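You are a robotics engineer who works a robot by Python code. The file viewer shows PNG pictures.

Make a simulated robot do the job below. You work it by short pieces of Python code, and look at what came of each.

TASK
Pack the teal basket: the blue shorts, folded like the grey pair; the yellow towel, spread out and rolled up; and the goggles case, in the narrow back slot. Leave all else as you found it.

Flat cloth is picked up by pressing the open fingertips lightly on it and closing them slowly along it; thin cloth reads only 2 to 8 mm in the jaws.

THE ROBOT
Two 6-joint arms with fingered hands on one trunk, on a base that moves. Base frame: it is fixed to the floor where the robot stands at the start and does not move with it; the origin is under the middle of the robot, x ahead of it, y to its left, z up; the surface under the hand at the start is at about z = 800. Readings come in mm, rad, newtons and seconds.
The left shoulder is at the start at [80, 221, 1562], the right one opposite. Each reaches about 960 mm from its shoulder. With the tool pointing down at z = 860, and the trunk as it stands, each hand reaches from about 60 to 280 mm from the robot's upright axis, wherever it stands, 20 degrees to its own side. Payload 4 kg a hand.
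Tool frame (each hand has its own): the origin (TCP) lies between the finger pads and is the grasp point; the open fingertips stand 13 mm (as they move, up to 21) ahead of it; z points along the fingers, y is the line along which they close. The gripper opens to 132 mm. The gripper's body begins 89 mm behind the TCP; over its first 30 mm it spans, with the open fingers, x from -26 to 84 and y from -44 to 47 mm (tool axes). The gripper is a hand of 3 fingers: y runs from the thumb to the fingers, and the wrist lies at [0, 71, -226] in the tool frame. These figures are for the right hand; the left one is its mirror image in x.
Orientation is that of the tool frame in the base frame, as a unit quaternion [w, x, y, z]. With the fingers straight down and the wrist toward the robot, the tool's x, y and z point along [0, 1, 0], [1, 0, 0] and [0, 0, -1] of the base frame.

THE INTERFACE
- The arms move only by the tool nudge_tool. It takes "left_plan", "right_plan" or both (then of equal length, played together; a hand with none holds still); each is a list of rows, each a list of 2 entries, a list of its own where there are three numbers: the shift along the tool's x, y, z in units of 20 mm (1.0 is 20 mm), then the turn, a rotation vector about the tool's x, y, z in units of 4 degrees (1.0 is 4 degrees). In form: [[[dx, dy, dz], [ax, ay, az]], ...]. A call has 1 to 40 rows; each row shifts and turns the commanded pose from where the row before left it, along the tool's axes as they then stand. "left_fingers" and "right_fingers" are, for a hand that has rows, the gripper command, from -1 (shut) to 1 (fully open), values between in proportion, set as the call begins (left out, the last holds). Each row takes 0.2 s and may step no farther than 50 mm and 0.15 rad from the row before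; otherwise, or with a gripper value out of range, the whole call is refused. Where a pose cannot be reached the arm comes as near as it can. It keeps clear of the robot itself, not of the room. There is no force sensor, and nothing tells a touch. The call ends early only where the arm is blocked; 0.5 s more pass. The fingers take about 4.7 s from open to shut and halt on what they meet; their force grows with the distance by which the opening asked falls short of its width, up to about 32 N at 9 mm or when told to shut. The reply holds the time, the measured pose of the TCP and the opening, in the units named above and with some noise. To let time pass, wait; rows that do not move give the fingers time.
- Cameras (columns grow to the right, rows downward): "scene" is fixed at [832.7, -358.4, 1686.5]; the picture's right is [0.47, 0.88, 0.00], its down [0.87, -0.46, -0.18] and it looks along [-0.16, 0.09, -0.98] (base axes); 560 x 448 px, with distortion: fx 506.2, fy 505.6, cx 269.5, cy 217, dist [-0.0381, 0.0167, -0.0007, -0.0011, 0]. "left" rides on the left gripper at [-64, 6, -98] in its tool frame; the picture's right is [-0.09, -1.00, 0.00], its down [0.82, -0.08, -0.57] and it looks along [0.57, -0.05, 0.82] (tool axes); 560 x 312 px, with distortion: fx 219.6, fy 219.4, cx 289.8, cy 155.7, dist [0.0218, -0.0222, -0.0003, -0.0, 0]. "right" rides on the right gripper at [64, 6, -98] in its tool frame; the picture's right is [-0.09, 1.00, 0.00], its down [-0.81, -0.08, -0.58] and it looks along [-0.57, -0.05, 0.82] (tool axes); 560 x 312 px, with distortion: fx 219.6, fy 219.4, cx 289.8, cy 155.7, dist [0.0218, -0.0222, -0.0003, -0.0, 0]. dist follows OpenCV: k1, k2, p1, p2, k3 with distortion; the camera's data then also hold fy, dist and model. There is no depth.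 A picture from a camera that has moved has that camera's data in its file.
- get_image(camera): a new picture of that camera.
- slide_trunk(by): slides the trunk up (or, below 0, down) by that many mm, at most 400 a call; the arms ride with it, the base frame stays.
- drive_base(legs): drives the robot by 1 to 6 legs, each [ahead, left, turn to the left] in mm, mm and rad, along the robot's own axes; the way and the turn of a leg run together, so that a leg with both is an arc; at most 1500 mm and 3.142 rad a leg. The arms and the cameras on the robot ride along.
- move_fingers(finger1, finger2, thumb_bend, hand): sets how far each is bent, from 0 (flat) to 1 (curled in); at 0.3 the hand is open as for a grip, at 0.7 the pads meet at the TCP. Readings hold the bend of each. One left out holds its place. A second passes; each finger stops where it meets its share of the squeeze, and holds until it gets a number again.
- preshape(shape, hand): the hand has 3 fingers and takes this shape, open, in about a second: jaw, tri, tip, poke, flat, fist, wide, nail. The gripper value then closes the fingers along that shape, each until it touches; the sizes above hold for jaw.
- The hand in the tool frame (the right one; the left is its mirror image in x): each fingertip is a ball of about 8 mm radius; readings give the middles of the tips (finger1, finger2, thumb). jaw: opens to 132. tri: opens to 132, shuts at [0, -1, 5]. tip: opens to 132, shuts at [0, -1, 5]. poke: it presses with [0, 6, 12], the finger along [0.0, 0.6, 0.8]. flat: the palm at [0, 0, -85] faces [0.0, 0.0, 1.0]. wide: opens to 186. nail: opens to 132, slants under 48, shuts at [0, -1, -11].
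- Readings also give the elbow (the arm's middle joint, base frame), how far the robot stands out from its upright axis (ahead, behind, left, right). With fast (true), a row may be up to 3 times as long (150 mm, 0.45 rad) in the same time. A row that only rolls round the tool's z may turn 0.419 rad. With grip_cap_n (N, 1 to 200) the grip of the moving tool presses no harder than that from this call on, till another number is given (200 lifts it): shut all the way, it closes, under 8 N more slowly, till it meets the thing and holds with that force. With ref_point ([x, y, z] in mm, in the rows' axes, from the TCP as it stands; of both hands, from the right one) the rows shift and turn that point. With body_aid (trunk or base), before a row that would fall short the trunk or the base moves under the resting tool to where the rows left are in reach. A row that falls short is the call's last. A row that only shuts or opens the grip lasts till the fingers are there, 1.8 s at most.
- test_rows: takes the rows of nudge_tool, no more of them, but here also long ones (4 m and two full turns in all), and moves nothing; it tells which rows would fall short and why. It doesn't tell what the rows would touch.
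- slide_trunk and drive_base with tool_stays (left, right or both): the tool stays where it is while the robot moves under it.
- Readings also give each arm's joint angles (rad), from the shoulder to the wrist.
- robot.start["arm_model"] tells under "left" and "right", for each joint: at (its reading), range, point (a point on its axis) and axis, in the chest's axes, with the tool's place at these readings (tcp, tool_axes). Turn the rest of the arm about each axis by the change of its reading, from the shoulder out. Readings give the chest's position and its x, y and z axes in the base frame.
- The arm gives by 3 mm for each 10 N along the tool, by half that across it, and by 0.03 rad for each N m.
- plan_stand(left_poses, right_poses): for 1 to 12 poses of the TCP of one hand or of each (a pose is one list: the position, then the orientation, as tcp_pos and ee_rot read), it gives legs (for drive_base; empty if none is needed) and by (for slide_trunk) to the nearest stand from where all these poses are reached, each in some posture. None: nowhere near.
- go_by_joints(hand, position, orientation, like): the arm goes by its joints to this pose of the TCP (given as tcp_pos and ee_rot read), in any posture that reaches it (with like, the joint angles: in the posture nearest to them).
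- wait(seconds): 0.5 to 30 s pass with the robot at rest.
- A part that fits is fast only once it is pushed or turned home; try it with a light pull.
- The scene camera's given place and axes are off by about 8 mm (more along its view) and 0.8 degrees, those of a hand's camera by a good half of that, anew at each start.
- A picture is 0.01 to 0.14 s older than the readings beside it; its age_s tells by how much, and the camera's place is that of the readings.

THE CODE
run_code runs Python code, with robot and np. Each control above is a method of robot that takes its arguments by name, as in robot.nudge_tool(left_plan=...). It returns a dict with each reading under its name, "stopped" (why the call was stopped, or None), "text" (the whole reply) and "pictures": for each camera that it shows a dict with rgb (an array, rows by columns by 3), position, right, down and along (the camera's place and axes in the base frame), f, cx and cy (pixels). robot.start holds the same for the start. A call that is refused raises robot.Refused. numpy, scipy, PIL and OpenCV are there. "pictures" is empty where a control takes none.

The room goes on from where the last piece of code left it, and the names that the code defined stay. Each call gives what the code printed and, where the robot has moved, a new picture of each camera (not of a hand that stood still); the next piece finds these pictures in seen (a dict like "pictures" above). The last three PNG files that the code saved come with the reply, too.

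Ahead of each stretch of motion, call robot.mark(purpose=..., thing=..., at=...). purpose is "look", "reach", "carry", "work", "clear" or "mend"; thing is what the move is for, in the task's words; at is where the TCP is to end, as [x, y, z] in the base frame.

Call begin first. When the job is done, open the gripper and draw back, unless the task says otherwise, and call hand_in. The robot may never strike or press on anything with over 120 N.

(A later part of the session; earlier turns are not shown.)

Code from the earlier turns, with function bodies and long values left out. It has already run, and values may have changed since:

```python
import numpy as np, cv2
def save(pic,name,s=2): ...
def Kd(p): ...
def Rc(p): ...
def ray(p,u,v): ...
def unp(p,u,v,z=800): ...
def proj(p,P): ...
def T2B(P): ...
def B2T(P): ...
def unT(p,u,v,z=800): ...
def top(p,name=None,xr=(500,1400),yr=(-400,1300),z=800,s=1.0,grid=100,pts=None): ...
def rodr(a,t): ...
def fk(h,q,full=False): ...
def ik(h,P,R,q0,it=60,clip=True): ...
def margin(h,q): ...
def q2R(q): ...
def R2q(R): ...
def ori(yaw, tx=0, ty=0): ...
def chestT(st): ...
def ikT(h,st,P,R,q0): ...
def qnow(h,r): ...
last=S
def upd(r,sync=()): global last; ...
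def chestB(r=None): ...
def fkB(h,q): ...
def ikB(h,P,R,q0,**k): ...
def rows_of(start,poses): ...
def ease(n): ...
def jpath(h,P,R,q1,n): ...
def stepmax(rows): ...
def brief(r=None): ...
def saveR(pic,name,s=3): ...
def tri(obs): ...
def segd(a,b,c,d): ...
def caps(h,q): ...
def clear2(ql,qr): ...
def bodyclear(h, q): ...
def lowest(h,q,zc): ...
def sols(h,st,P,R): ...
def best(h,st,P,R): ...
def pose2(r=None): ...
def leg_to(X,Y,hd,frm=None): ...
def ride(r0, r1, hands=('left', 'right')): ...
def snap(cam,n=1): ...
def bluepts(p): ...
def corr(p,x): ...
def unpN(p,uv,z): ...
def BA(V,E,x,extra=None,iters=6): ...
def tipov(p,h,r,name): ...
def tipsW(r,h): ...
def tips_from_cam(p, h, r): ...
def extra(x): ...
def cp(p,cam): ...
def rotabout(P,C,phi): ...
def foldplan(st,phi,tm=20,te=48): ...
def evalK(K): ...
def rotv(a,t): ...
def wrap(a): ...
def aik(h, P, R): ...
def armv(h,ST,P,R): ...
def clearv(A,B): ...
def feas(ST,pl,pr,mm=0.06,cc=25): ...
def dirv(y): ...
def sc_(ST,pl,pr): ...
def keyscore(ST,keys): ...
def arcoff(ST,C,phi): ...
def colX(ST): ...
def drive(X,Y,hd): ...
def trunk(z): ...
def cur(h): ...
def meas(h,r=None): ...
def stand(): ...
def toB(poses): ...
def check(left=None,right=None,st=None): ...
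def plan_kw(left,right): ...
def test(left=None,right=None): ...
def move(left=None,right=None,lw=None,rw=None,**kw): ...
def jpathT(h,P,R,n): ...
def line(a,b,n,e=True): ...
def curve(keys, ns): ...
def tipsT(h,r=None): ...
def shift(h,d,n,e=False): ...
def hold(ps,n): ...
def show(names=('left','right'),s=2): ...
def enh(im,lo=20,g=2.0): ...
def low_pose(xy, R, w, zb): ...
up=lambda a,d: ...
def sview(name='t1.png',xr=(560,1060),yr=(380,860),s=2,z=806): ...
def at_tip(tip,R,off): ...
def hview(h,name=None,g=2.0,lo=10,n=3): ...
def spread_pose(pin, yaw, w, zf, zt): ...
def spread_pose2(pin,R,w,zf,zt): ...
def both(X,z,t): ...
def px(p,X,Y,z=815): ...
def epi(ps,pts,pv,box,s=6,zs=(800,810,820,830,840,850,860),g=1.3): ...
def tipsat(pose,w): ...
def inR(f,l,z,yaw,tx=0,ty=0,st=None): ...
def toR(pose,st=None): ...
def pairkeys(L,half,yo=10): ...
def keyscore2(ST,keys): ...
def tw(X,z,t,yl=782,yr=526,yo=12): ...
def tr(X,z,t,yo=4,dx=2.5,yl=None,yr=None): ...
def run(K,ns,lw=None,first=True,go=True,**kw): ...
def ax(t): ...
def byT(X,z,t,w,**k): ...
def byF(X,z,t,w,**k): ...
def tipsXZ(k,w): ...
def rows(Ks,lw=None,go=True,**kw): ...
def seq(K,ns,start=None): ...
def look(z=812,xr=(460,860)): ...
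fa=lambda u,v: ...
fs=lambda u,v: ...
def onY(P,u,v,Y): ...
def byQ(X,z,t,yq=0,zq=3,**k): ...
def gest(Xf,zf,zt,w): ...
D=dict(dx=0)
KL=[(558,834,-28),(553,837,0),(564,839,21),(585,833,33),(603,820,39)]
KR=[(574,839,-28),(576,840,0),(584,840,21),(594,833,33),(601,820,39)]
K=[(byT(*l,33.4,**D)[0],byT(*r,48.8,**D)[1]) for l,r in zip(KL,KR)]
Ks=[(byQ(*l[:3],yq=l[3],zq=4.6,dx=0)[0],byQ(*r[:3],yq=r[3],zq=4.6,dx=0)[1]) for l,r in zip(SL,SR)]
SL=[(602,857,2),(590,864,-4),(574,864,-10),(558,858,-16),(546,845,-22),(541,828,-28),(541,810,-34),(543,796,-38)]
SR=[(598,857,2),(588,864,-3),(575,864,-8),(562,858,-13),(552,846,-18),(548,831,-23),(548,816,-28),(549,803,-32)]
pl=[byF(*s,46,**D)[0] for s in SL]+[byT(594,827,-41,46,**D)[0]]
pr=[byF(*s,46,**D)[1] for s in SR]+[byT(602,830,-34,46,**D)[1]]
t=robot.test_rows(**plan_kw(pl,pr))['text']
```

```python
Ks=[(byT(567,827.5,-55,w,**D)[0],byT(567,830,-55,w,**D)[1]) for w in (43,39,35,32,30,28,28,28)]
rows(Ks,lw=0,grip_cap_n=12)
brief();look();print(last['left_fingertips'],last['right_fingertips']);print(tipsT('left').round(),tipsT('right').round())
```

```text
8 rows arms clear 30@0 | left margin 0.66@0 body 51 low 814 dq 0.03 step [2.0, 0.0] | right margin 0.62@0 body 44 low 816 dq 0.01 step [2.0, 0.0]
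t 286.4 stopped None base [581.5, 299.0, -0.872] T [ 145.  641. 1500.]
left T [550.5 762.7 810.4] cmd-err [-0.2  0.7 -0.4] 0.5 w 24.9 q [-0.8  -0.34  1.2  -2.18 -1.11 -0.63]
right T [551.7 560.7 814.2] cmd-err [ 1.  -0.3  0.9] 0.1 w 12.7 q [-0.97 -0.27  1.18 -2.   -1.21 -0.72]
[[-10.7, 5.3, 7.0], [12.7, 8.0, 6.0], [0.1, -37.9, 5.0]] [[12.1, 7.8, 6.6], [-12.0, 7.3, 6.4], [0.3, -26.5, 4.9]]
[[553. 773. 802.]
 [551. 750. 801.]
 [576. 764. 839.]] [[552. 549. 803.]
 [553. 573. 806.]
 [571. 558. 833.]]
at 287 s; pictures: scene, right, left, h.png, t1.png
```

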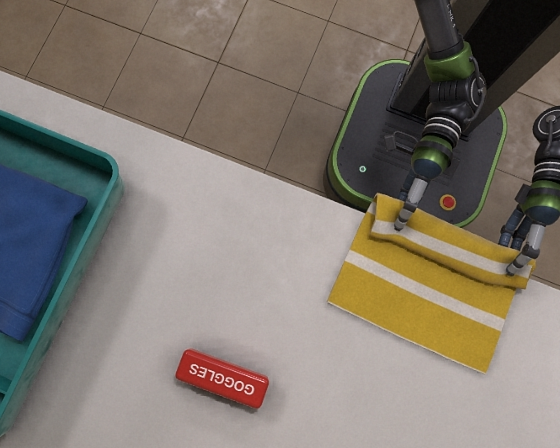

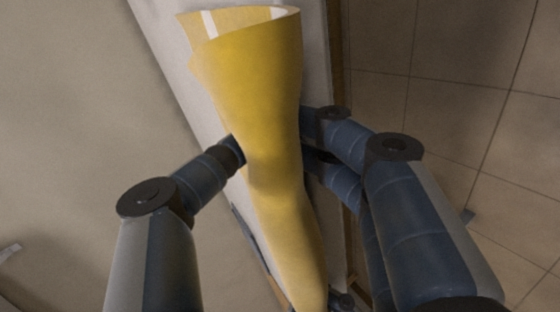

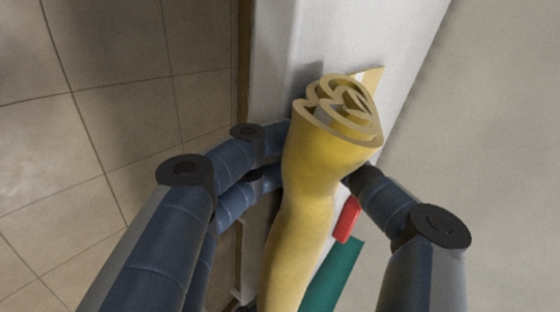

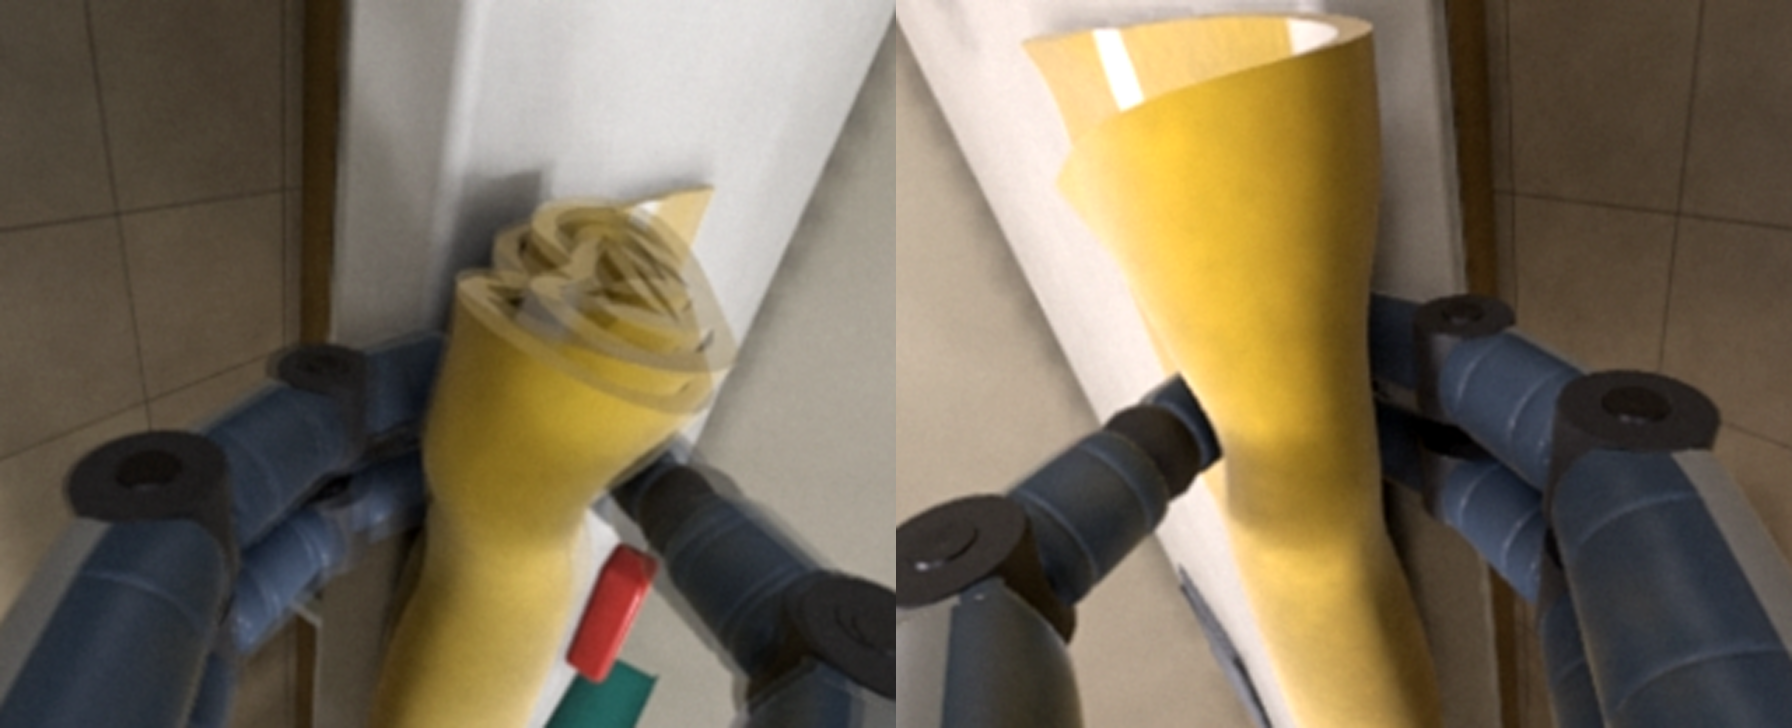

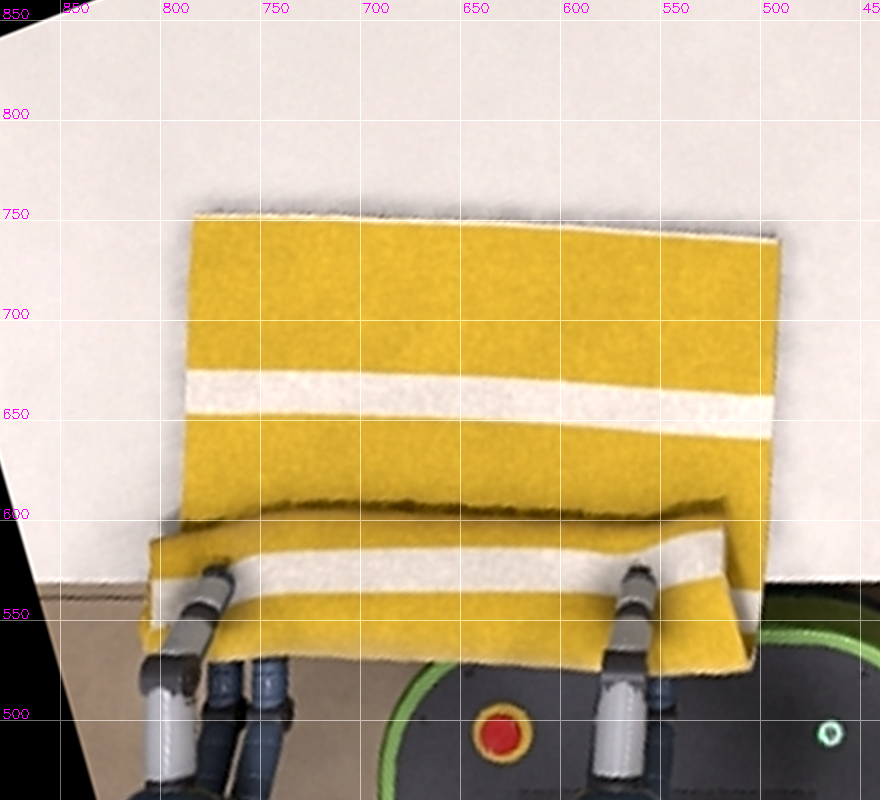

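```python
robot.mark(purpose='work',thing='yellow towel',at=list(T2B(np.array([588,662,842.]))))
KL=[(569,838,-28),(571,842,0),(581,842,21),(595,834,33),(607,820,39)]
KR=[(572,839,-28),(576,842,0),(585,842,21),(596,834,33),(606,820,39)]
K=[(byT(*l,38,**D)[0],byT(*r,36,**D)[1]) for l,r in zip(KL,KR)]
for k in K: print(k[0][0].round(),k[1][0].round())
run(K,[4,4,3,2,3])
brief();look();print(last['left_fingertips'],last['right_fingertips']);print(tipsT('left').round(),tipsT('right').round())
```

```text
[542. 762. 828.] [546. 561. 830.]
[543. 762. 846.] [549. 561. 846.]
[556. 762. 856.] [561. 561. 855.]
[574. 762. 852.] [575. 561. 852.]
[588. 762. 841.] [587. 561. 840.]
16 rows arms clear 17@15 | left margin 0.12@15 body 54 low 850 dq 0.37 step [9.0, 0.122] | right margin 0.26@15 body 49 low 853 dq 0.27 step [7.5, 0.122]
t 291.2 stopped None base [581.5, 299.0, -0.872] T [ 148.  640. 1500.]
left T [588. 762. 841.] cmd-err [ 0.3 -0.   0.4] 0.2 w 15.8 q [-0.22  0.24  1.2  -0.03 -1.43 -2.88]
right T [589.1 560.3 840.5] cmd-err [ 1.7 -0.7  0.6] 0.4 w 11.0 q [-0.32  0.28  1.14 -0.06 -1.42 -2.75]
[[-12.0, 1.1, 5.4], [11.5, 0.6, 4.9], [-0.3, -30.0, 3.0]] [[11.4, 5.0, 6.2], [-12.6, 5.6, 6.3], [0.3, -22.9, 4.6]]
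[[583. 774. 838.]
 [585. 750. 837.]
 [609. 764. 820.]] [[580. 549. 839.]
 [582. 573. 838.]
 [604. 558. 823.]]
at 291 s; pictures: scene, right, left, h.png, t1.png
```

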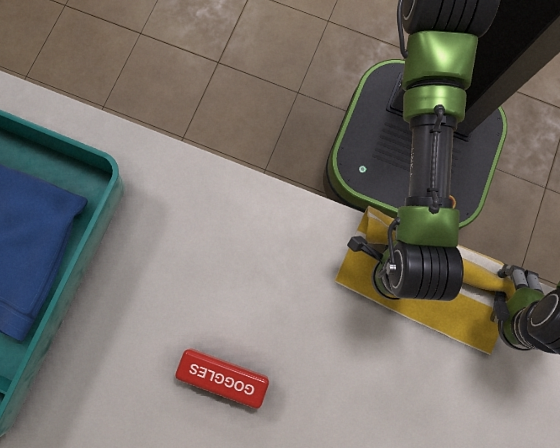

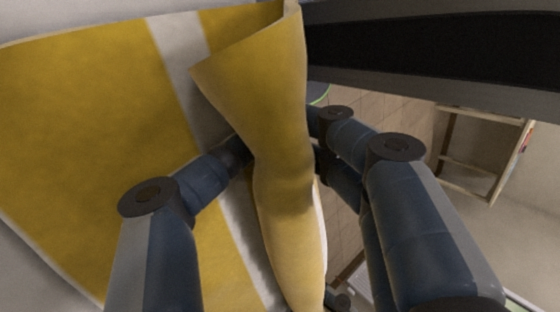

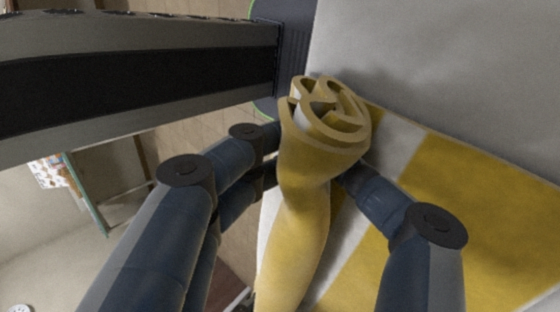

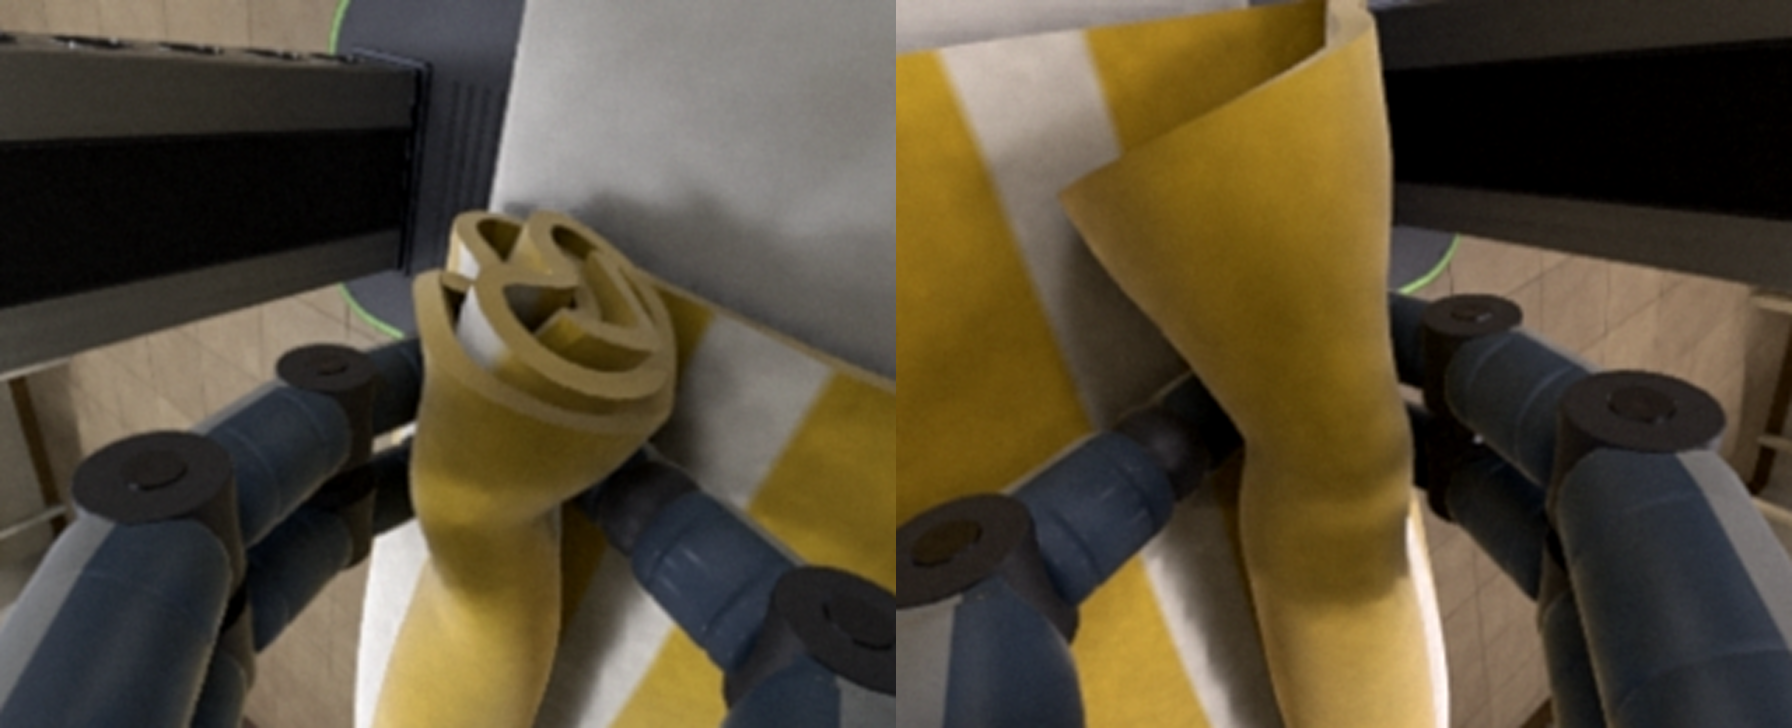

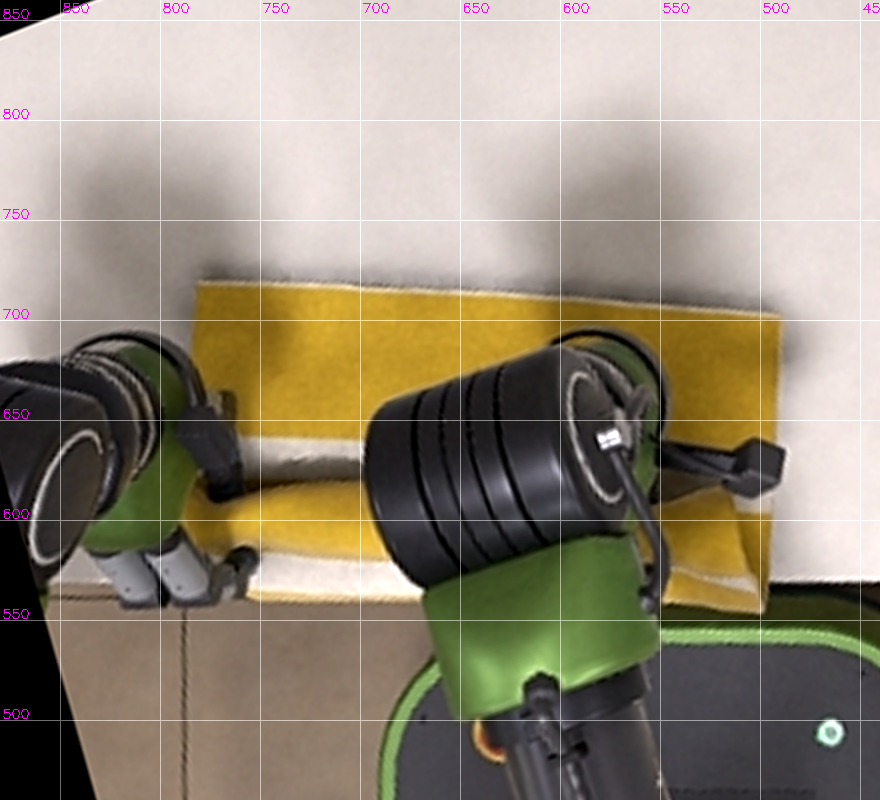

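```python
robot.mark(purpose='work',thing='yellow towel',at=list(T2B(np.array([680,662,852.]))))
S=[(586,838.5,34,5),(590,839.5,29,8.4),(595,841,23,11.8),(600,842.5,17,15),(606,844,12,18.4),(613,845.5,8,21.8),(621,846.5,5,25),(630,847,2,28),(638,847,0,31),(644,847,-2,33)]
Ks=[byQ(X,z,t,yq=y,zq=4.6,dx=2.5) for X,z,t,y in S]
rows(Ks,lw=50)
brief();look();print(tipsT('left').round(),tipsT('right').round())
```

```text
10 rows arms clear 18@0 | left margin 0.13@0 body 73 low 1004 dq 0.08 step [12.0, 0.105] | right margin 0.28@0 body 69 low 1003 dq 0.08 step [12.0, 0.105]
t 294.0 stopped None base [581.5, 299.0, -0.872] T [ 147.  641. 1500.]
left T [678.7 762.1 853.5] cmd-err [-0.6  0.1  0.8] 0.3 w 51.3 q [-0.26  0.02  1.52 -0.27 -0.84 -2.73]
right T [675.7 560.1 854.2] cmd-err [ 1.4 -0.9  1.5] 0.4 w 50.0 q [-0.38  0.05  1.48 -0.39 -0.89 -2.53]
[[646. 772. 847.]
 [646. 749. 846.]
 [713. 763. 850.]] [[641. 551. 848.]
 [645. 575. 849.]
 [709. 556. 851.]]
at 294 s; pictures: scene, right, left, h.png, t1.png
```

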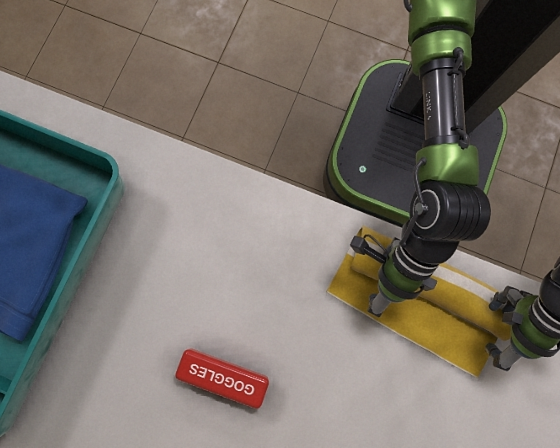

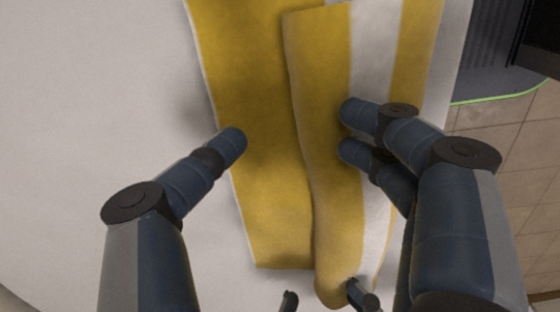

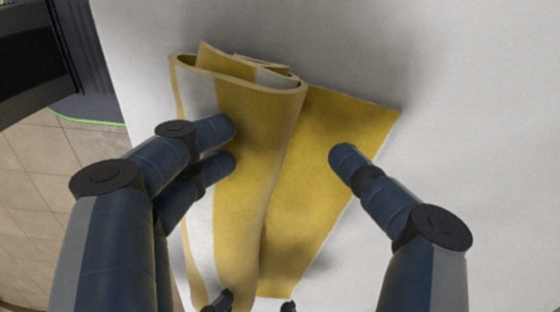

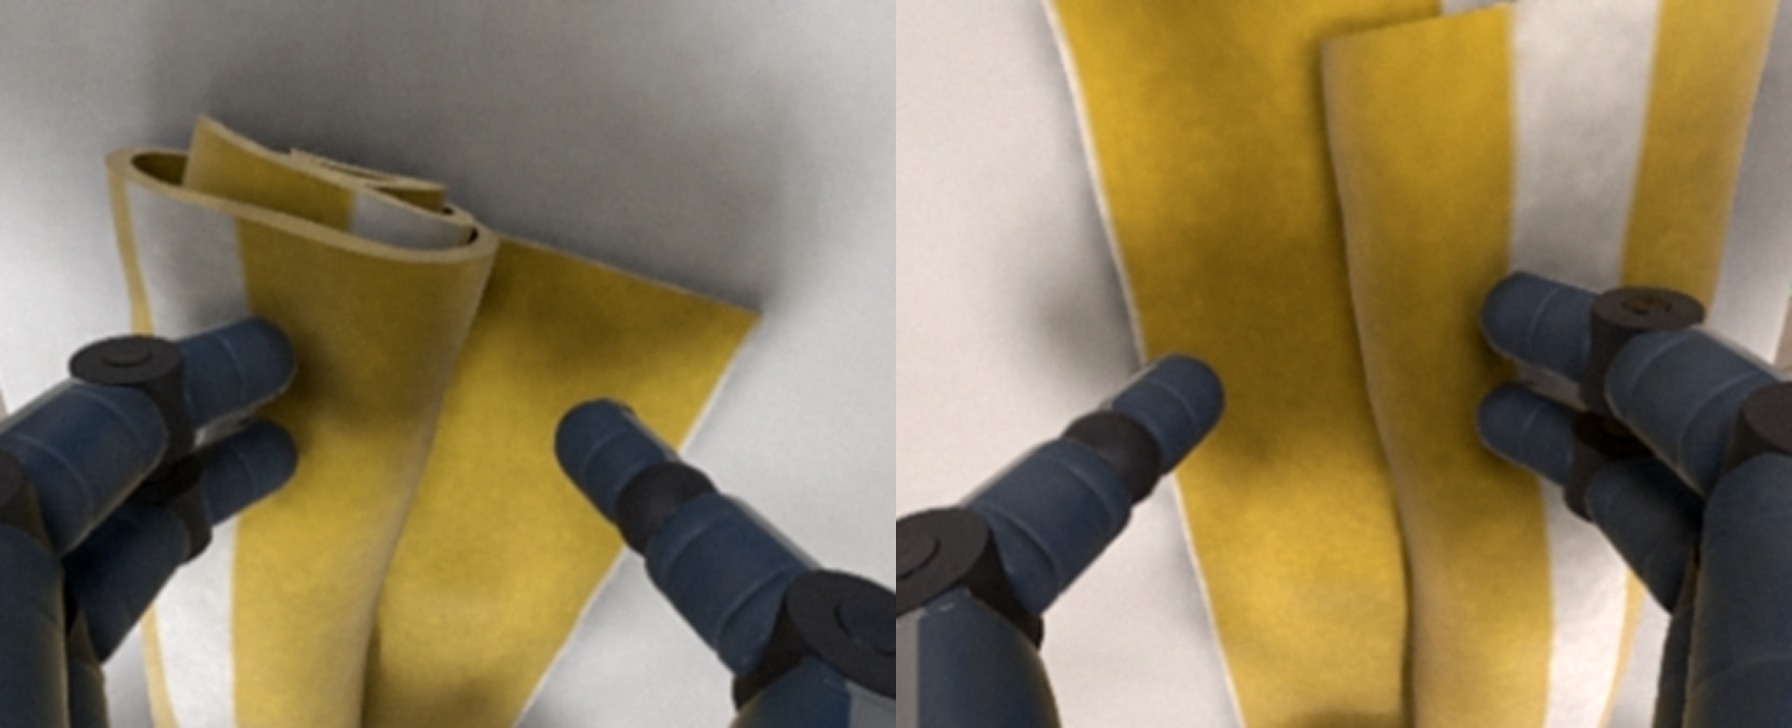

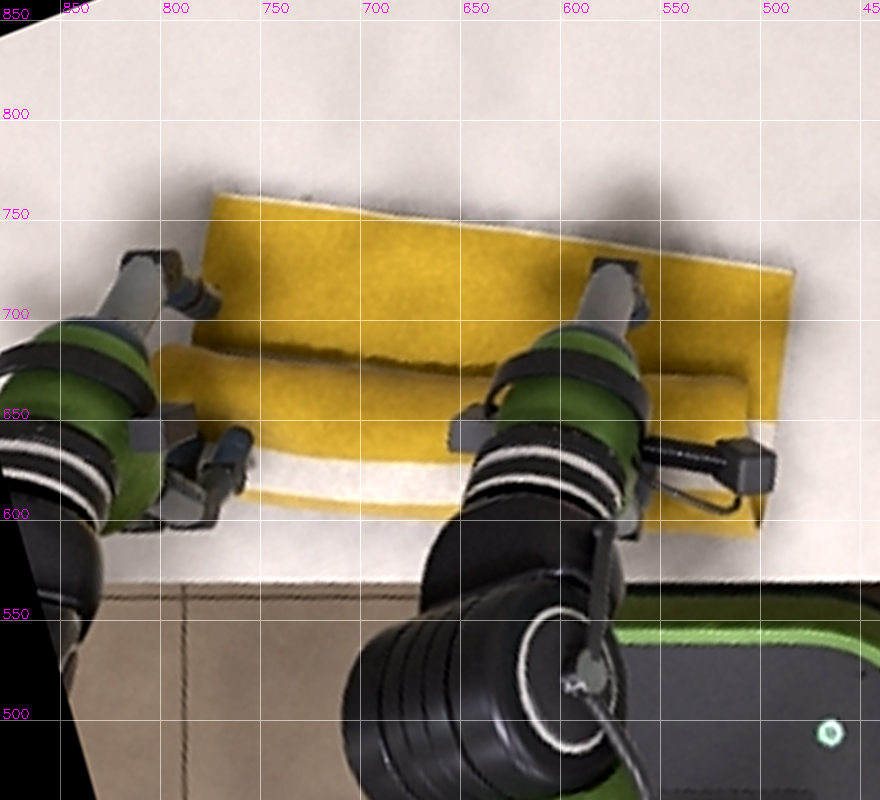

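```python
robot.mark(purpose='work',thing='yellow towel',at=list(T2B(np.array([632,662,840.]))))
pl=[byF(646,838,-2,50,**D)[0],byF(646,830,-3,50,**D)[0]];pr=[byF(641,838,-2,50,**D)[1],byF(641,829.5,-3,50,**D)[1]]
for f in (0.08,0.28,0.52,0.76,0.94,1):
    pl.append(byF(646-51*f,829,-3-8*f,50,**D)[0]);pr.append(byF(641-31*f,828.5,-3-8*f,50,**D)[1])
check(pl,pr);move(pl,pr);brief();look();print(tipsT('left').round(),tipsT('right').round())
```

```text
8 rows arms clear 22@0 | left margin 0.28@0 body 57 low 985 dq 0.05 step [12.6, 0.034] | right margin 0.50@0 body 53 low 985 dq 0.05 step [9.0, 0.034]
t 296.2 stopped None base [581.6, 299.0, -0.872] T [ 146.  640. 1500.]
left T [628.3 761.5 842.4] cmd-err [ 1.8 -0.5  2.6] 0.4 w 50.0 q [-0.34 -0.18  1.64 -0.48 -0.66 -2.49]
right T [644.9 561.  842.7] cmd-err [3.4 0.  3.4] 0.5 w 49.2 q [-0.45 -0.09  1.56 -0.6  -0.74 -2.3 ]
[[597. 773. 831.]
 [598. 748. 830.]
 [662. 763. 845.]] [[612. 552. 832.]
 [615. 576. 832.]
 [679. 557. 845.]]
at 296 s; pictures: scene, right, left, h.png, t1.png
```

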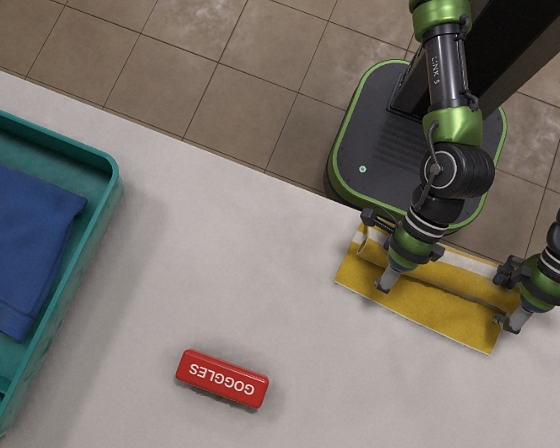

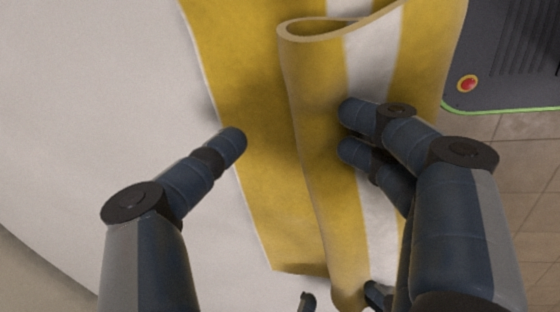

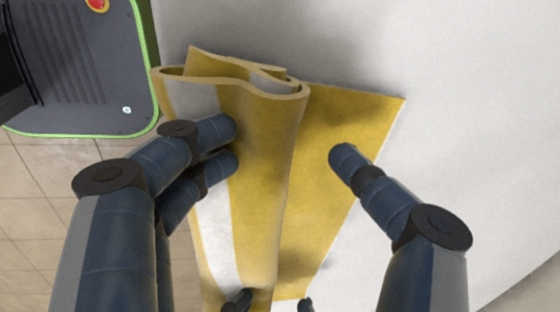

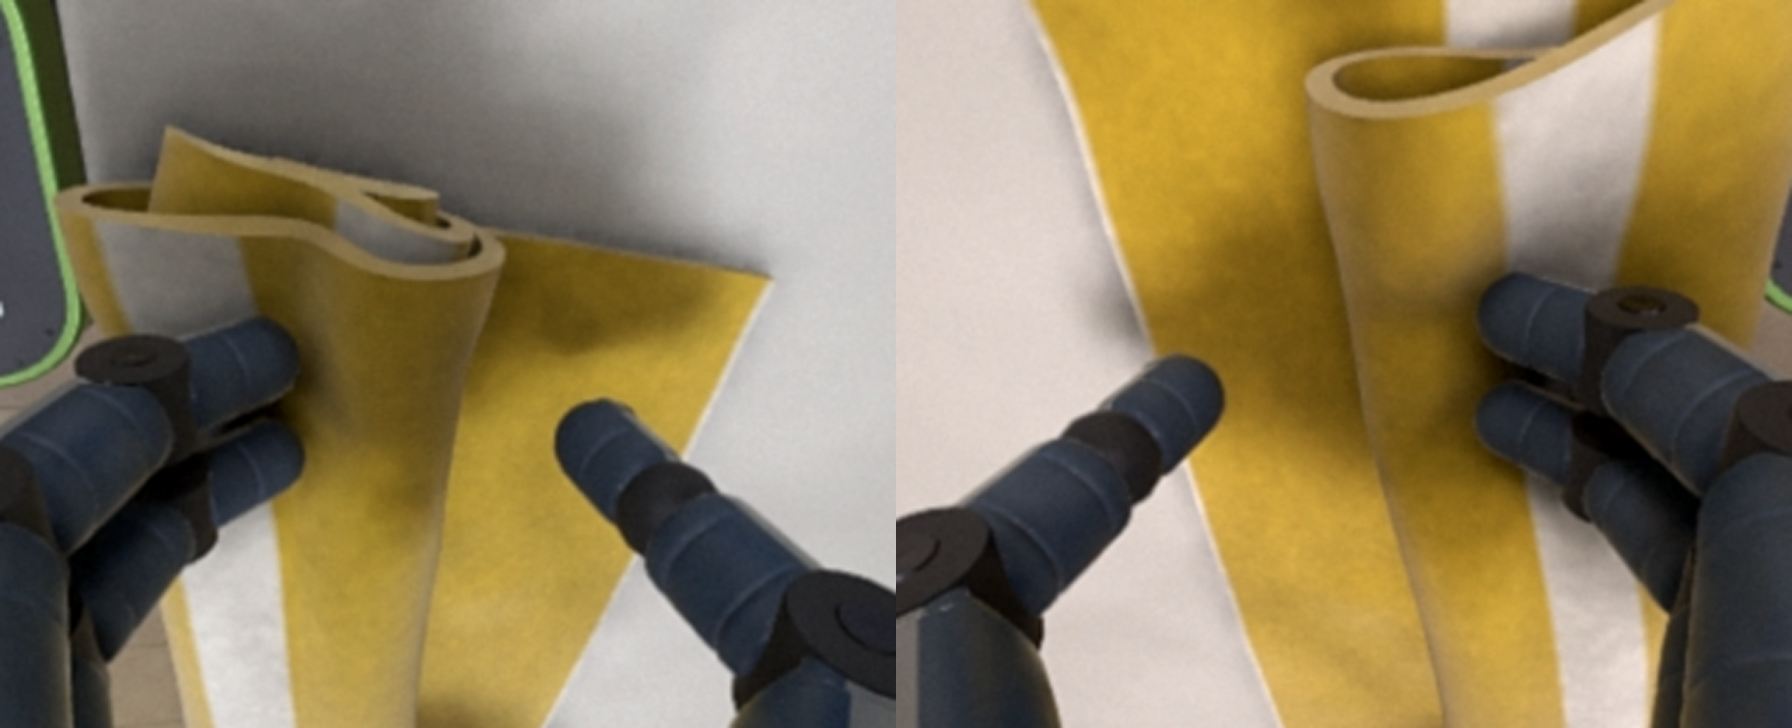

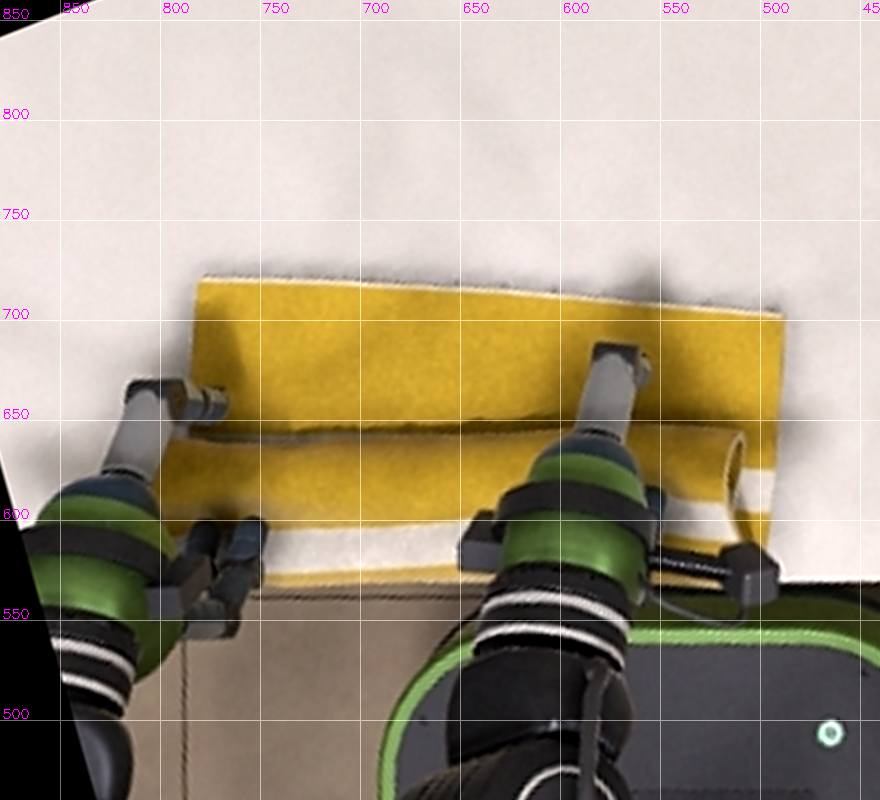

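```python
robot.mark(purpose='reach',thing='yellow towel',at=list(T2B(np.array([570,662,810.]))))
SL=[(595,842,-11),(593,856,-11),(582,864,-12),(566,862,-14),(552,851,-18),(546,833,-24),(544,813,-31),(545,797,-37)]
pl=[byF(*s,50,**D)[0] for s in SL]+[byT(599,830,-39,50,**D)[0]]
pr=[byF(612,833,-11,50,**D)[1]]*len(pl)
SR=[(611,845,-11),(606,858,-11),(591,865,-12),(571,863,-14),(555,852,-18),(548,834,-24),(546,814,-31),(546,798,-36)]
p2=[byF(*s,50,**D)[1] for s in SR]+[byT(601,830,-37,50,**D)[1]]
pr+=p2;pl+=[pl[-1]]*len(p2)
for p in pl[3:9]+p2[3:]: print(tipsat(p,50)[[0,2]][:,[0,2]].round().tolist())
o=check(pl,pr); t=robot.test_rows(**plan_kw(pl,pr))['text'];print(t[:30])
if t.startswith('every'): move(pl,pr)
brief();look();print(tipsT('left').round(1),tipsT('right').round(1))
```

```text
[[567.0, 862.0], [631.0, 879.0]]
[[553.0, 851.0], [615.0, 872.0]]
[[547.0, 833.0], [607.0, 861.0]]
[[544.0, 813.0], [601.0, 848.0]]
[[545.0, 797.0], [598.0, 838.0]]
[[548.0, 788.0], [599.0, 830.0]]
[[570.0, 863.0], [636.0, 880.0]]
[[554.0, 852.0], [618.0, 873.0]]
[[547.0, 834.0], [609.0, 862.0]]
[[545.0, 813.0], [603.0, 849.0]]
[[545.0, 797.0], [600.0, 838.0]]
[[547.0, 788.0], [601.0, 830.0]]
18 rows arms clear 30@0 | left margin 0.45@1 body 57 low 880 dq 0.47 step [17.4, 0.122] | right margin 0.66@10 body 48 low 888 dq 0.34 step [20.4, 0.122]
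every row is in reach
left fin
t 300.2 stopped None base [581.5, 299.0, -0.872] T [ 145.  640. 1500.]
left T [570.3 761.7 813.1] cmd-err [ 0.1 -0.3  1.5] 1.1 w 50.5 q [-0.61 -0.38  1.45 -1.94 -0.68 -0.95]
right T [572.6 560.5 814.8] cmd-err [ 1.1 -0.5  2.2] 0.8 w 50.2 q [-0.75 -0.32  1.45 -1.7  -0.79 -1.1 ]
[[548.  772.1 788.2]
 [548.9 748.2 788.1]
 [599.  763.3 831.5]] [[549.  551.4 788.9]
 [551.6 575.8 791. ]
 [603.2 556.6 832.7]]
at 300 s; pictures: scene, right, left, h.png, t1.png
```

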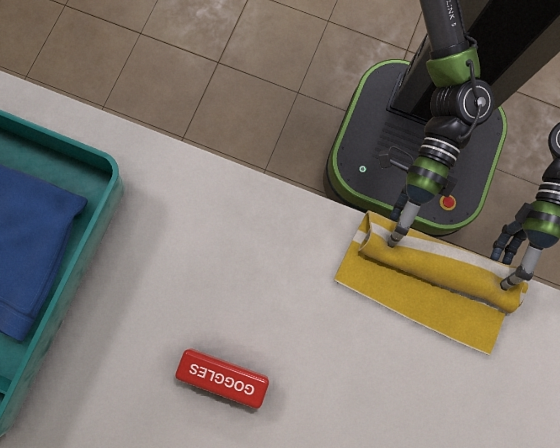

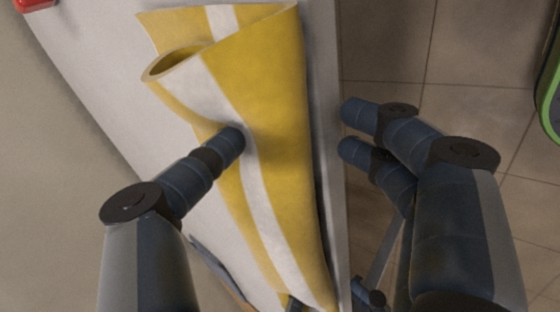

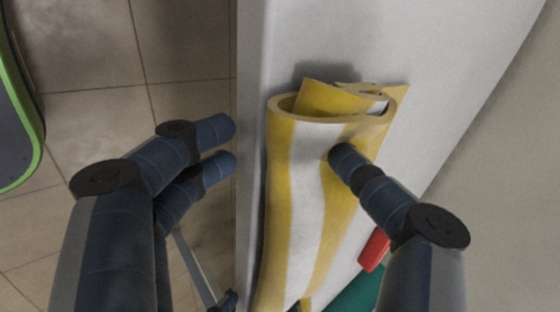

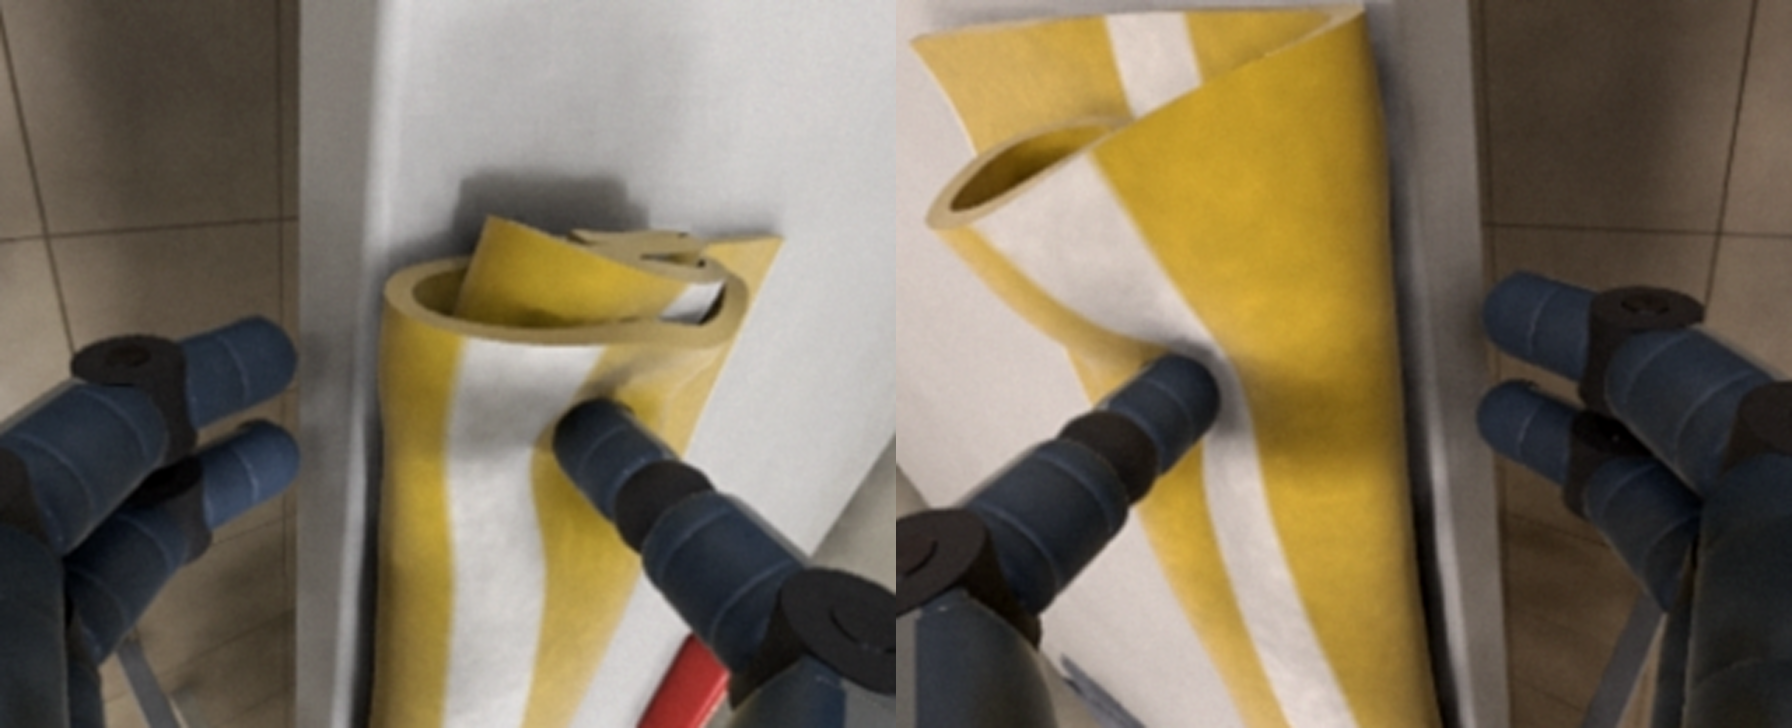

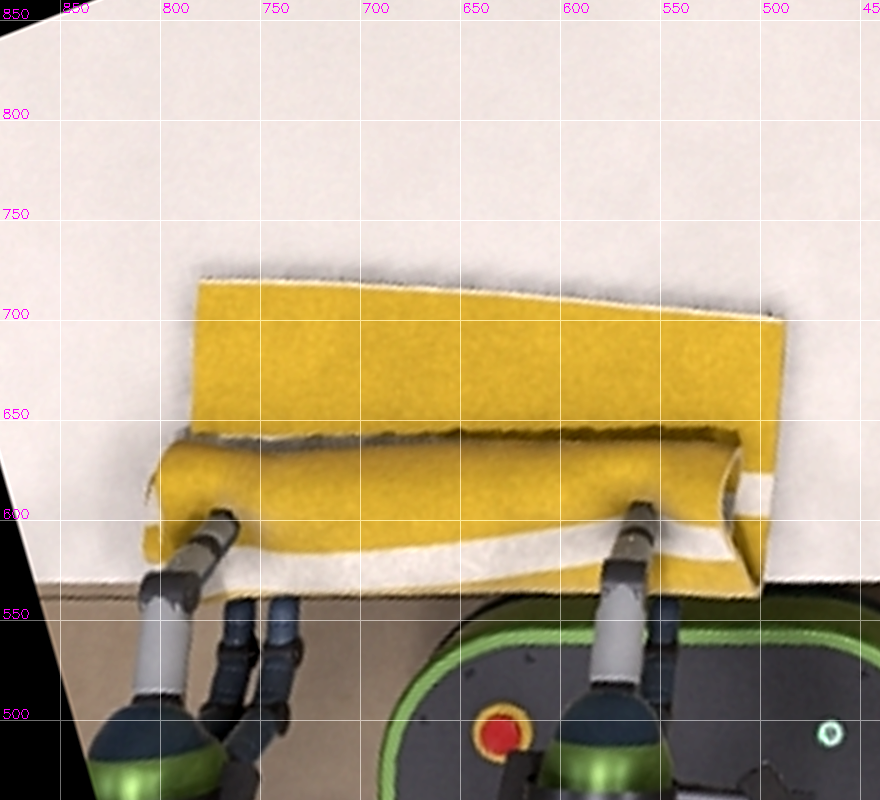

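```python
pl=[];pr=[]
for f in (0.1,0.33,0.6,0.85,1):
    pl.append(byT(599-32*f,829.5,-39-16*f,50,**D)[0]);pr.append(byT(601-33*f,830,-37-18*f,50,**D)[1])
check(pl,pr);move(pl,pr);brief()
sview('t0.png',xr=(460,860),yr=(440,880),s=2,z=812)
Ks=[(byT(567,829.5,-55,w,**D)[0],byT(568,830,-55,w,**D)[1]) for w in (47,43,39,35,32,30,30,30,30,30)]
rows(Ks,lw=0,grip_cap_n=12)
brief();look();print(last['left_fingertips'],last['right_fingertips']);print(tipsT('left').round(),tipsT('right').round())
```

```text
5 rows arms clear 29@4 | left margin 0.66@4 body 50 low 813 dq 0.13 step [7.3, 0.075] | right margin 0.60@4 body 43 low 814 dq 0.12 step [7.4, 0.085]
t 302.0 stopped None base [581.5, 299.0, -0.872] T [ 145.  640. 1500.]
left T [544.8 760.7 805.3] cmd-err [ 0.4 -1.3  1.5] 0.7 w 50.0 q [-0.83 -0.34  1.17 -2.17 -1.14 -0.62]
right T [546.8 560.8 806.1] cmd-err [ 1.5 -0.2  1.8] 0.6 w 49.8 q [-0.99 -0.26  1.12 -2.   -1.24 -0.68]
10 rows arms clear 30@0 | left margin 0.67@0 body 50 low 814 dq 0.02 step [2.0, 0.0] | right margin 0.61@0 body 44 low 815 dq 0.02 step [2.0, 0.0]
t 304.5 stopped None base [581.6, 299.0, -0.872] T [ 145.  640. 1500.]
left T [550.2 761.6 811.9] cmd-err [ 0.1 -0.4 -0.1] 0.3 w 20.1 q [-0.8  -0.35  1.21 -2.17 -1.1  -0.64]
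right T [552.6 560.4 813.8] cmd-err [ 1.5 -0.6  1.3] 0.4 w 15.0 q [-0.96 -0.27  1.17 -2.   -1.21 -0.71]
[[-12.0, 3.0, 7.0], [11.7, 5.5, 5.7], [-0.1, -35.7, 4.6]] [[12.4, 0.3, 4.0], [-12.5, -1.1, 4.1], [0.1, -27.4, 2.5]]
[[554. 773. 805.]
 [552. 750. 805.]
 [574. 763. 839.]] [[555. 548. 810.]
 [557. 573. 813.]
 [570. 558. 835.]]
at 305 s; pictures: scene, right, left, t0.png, h.png, t1.png
```

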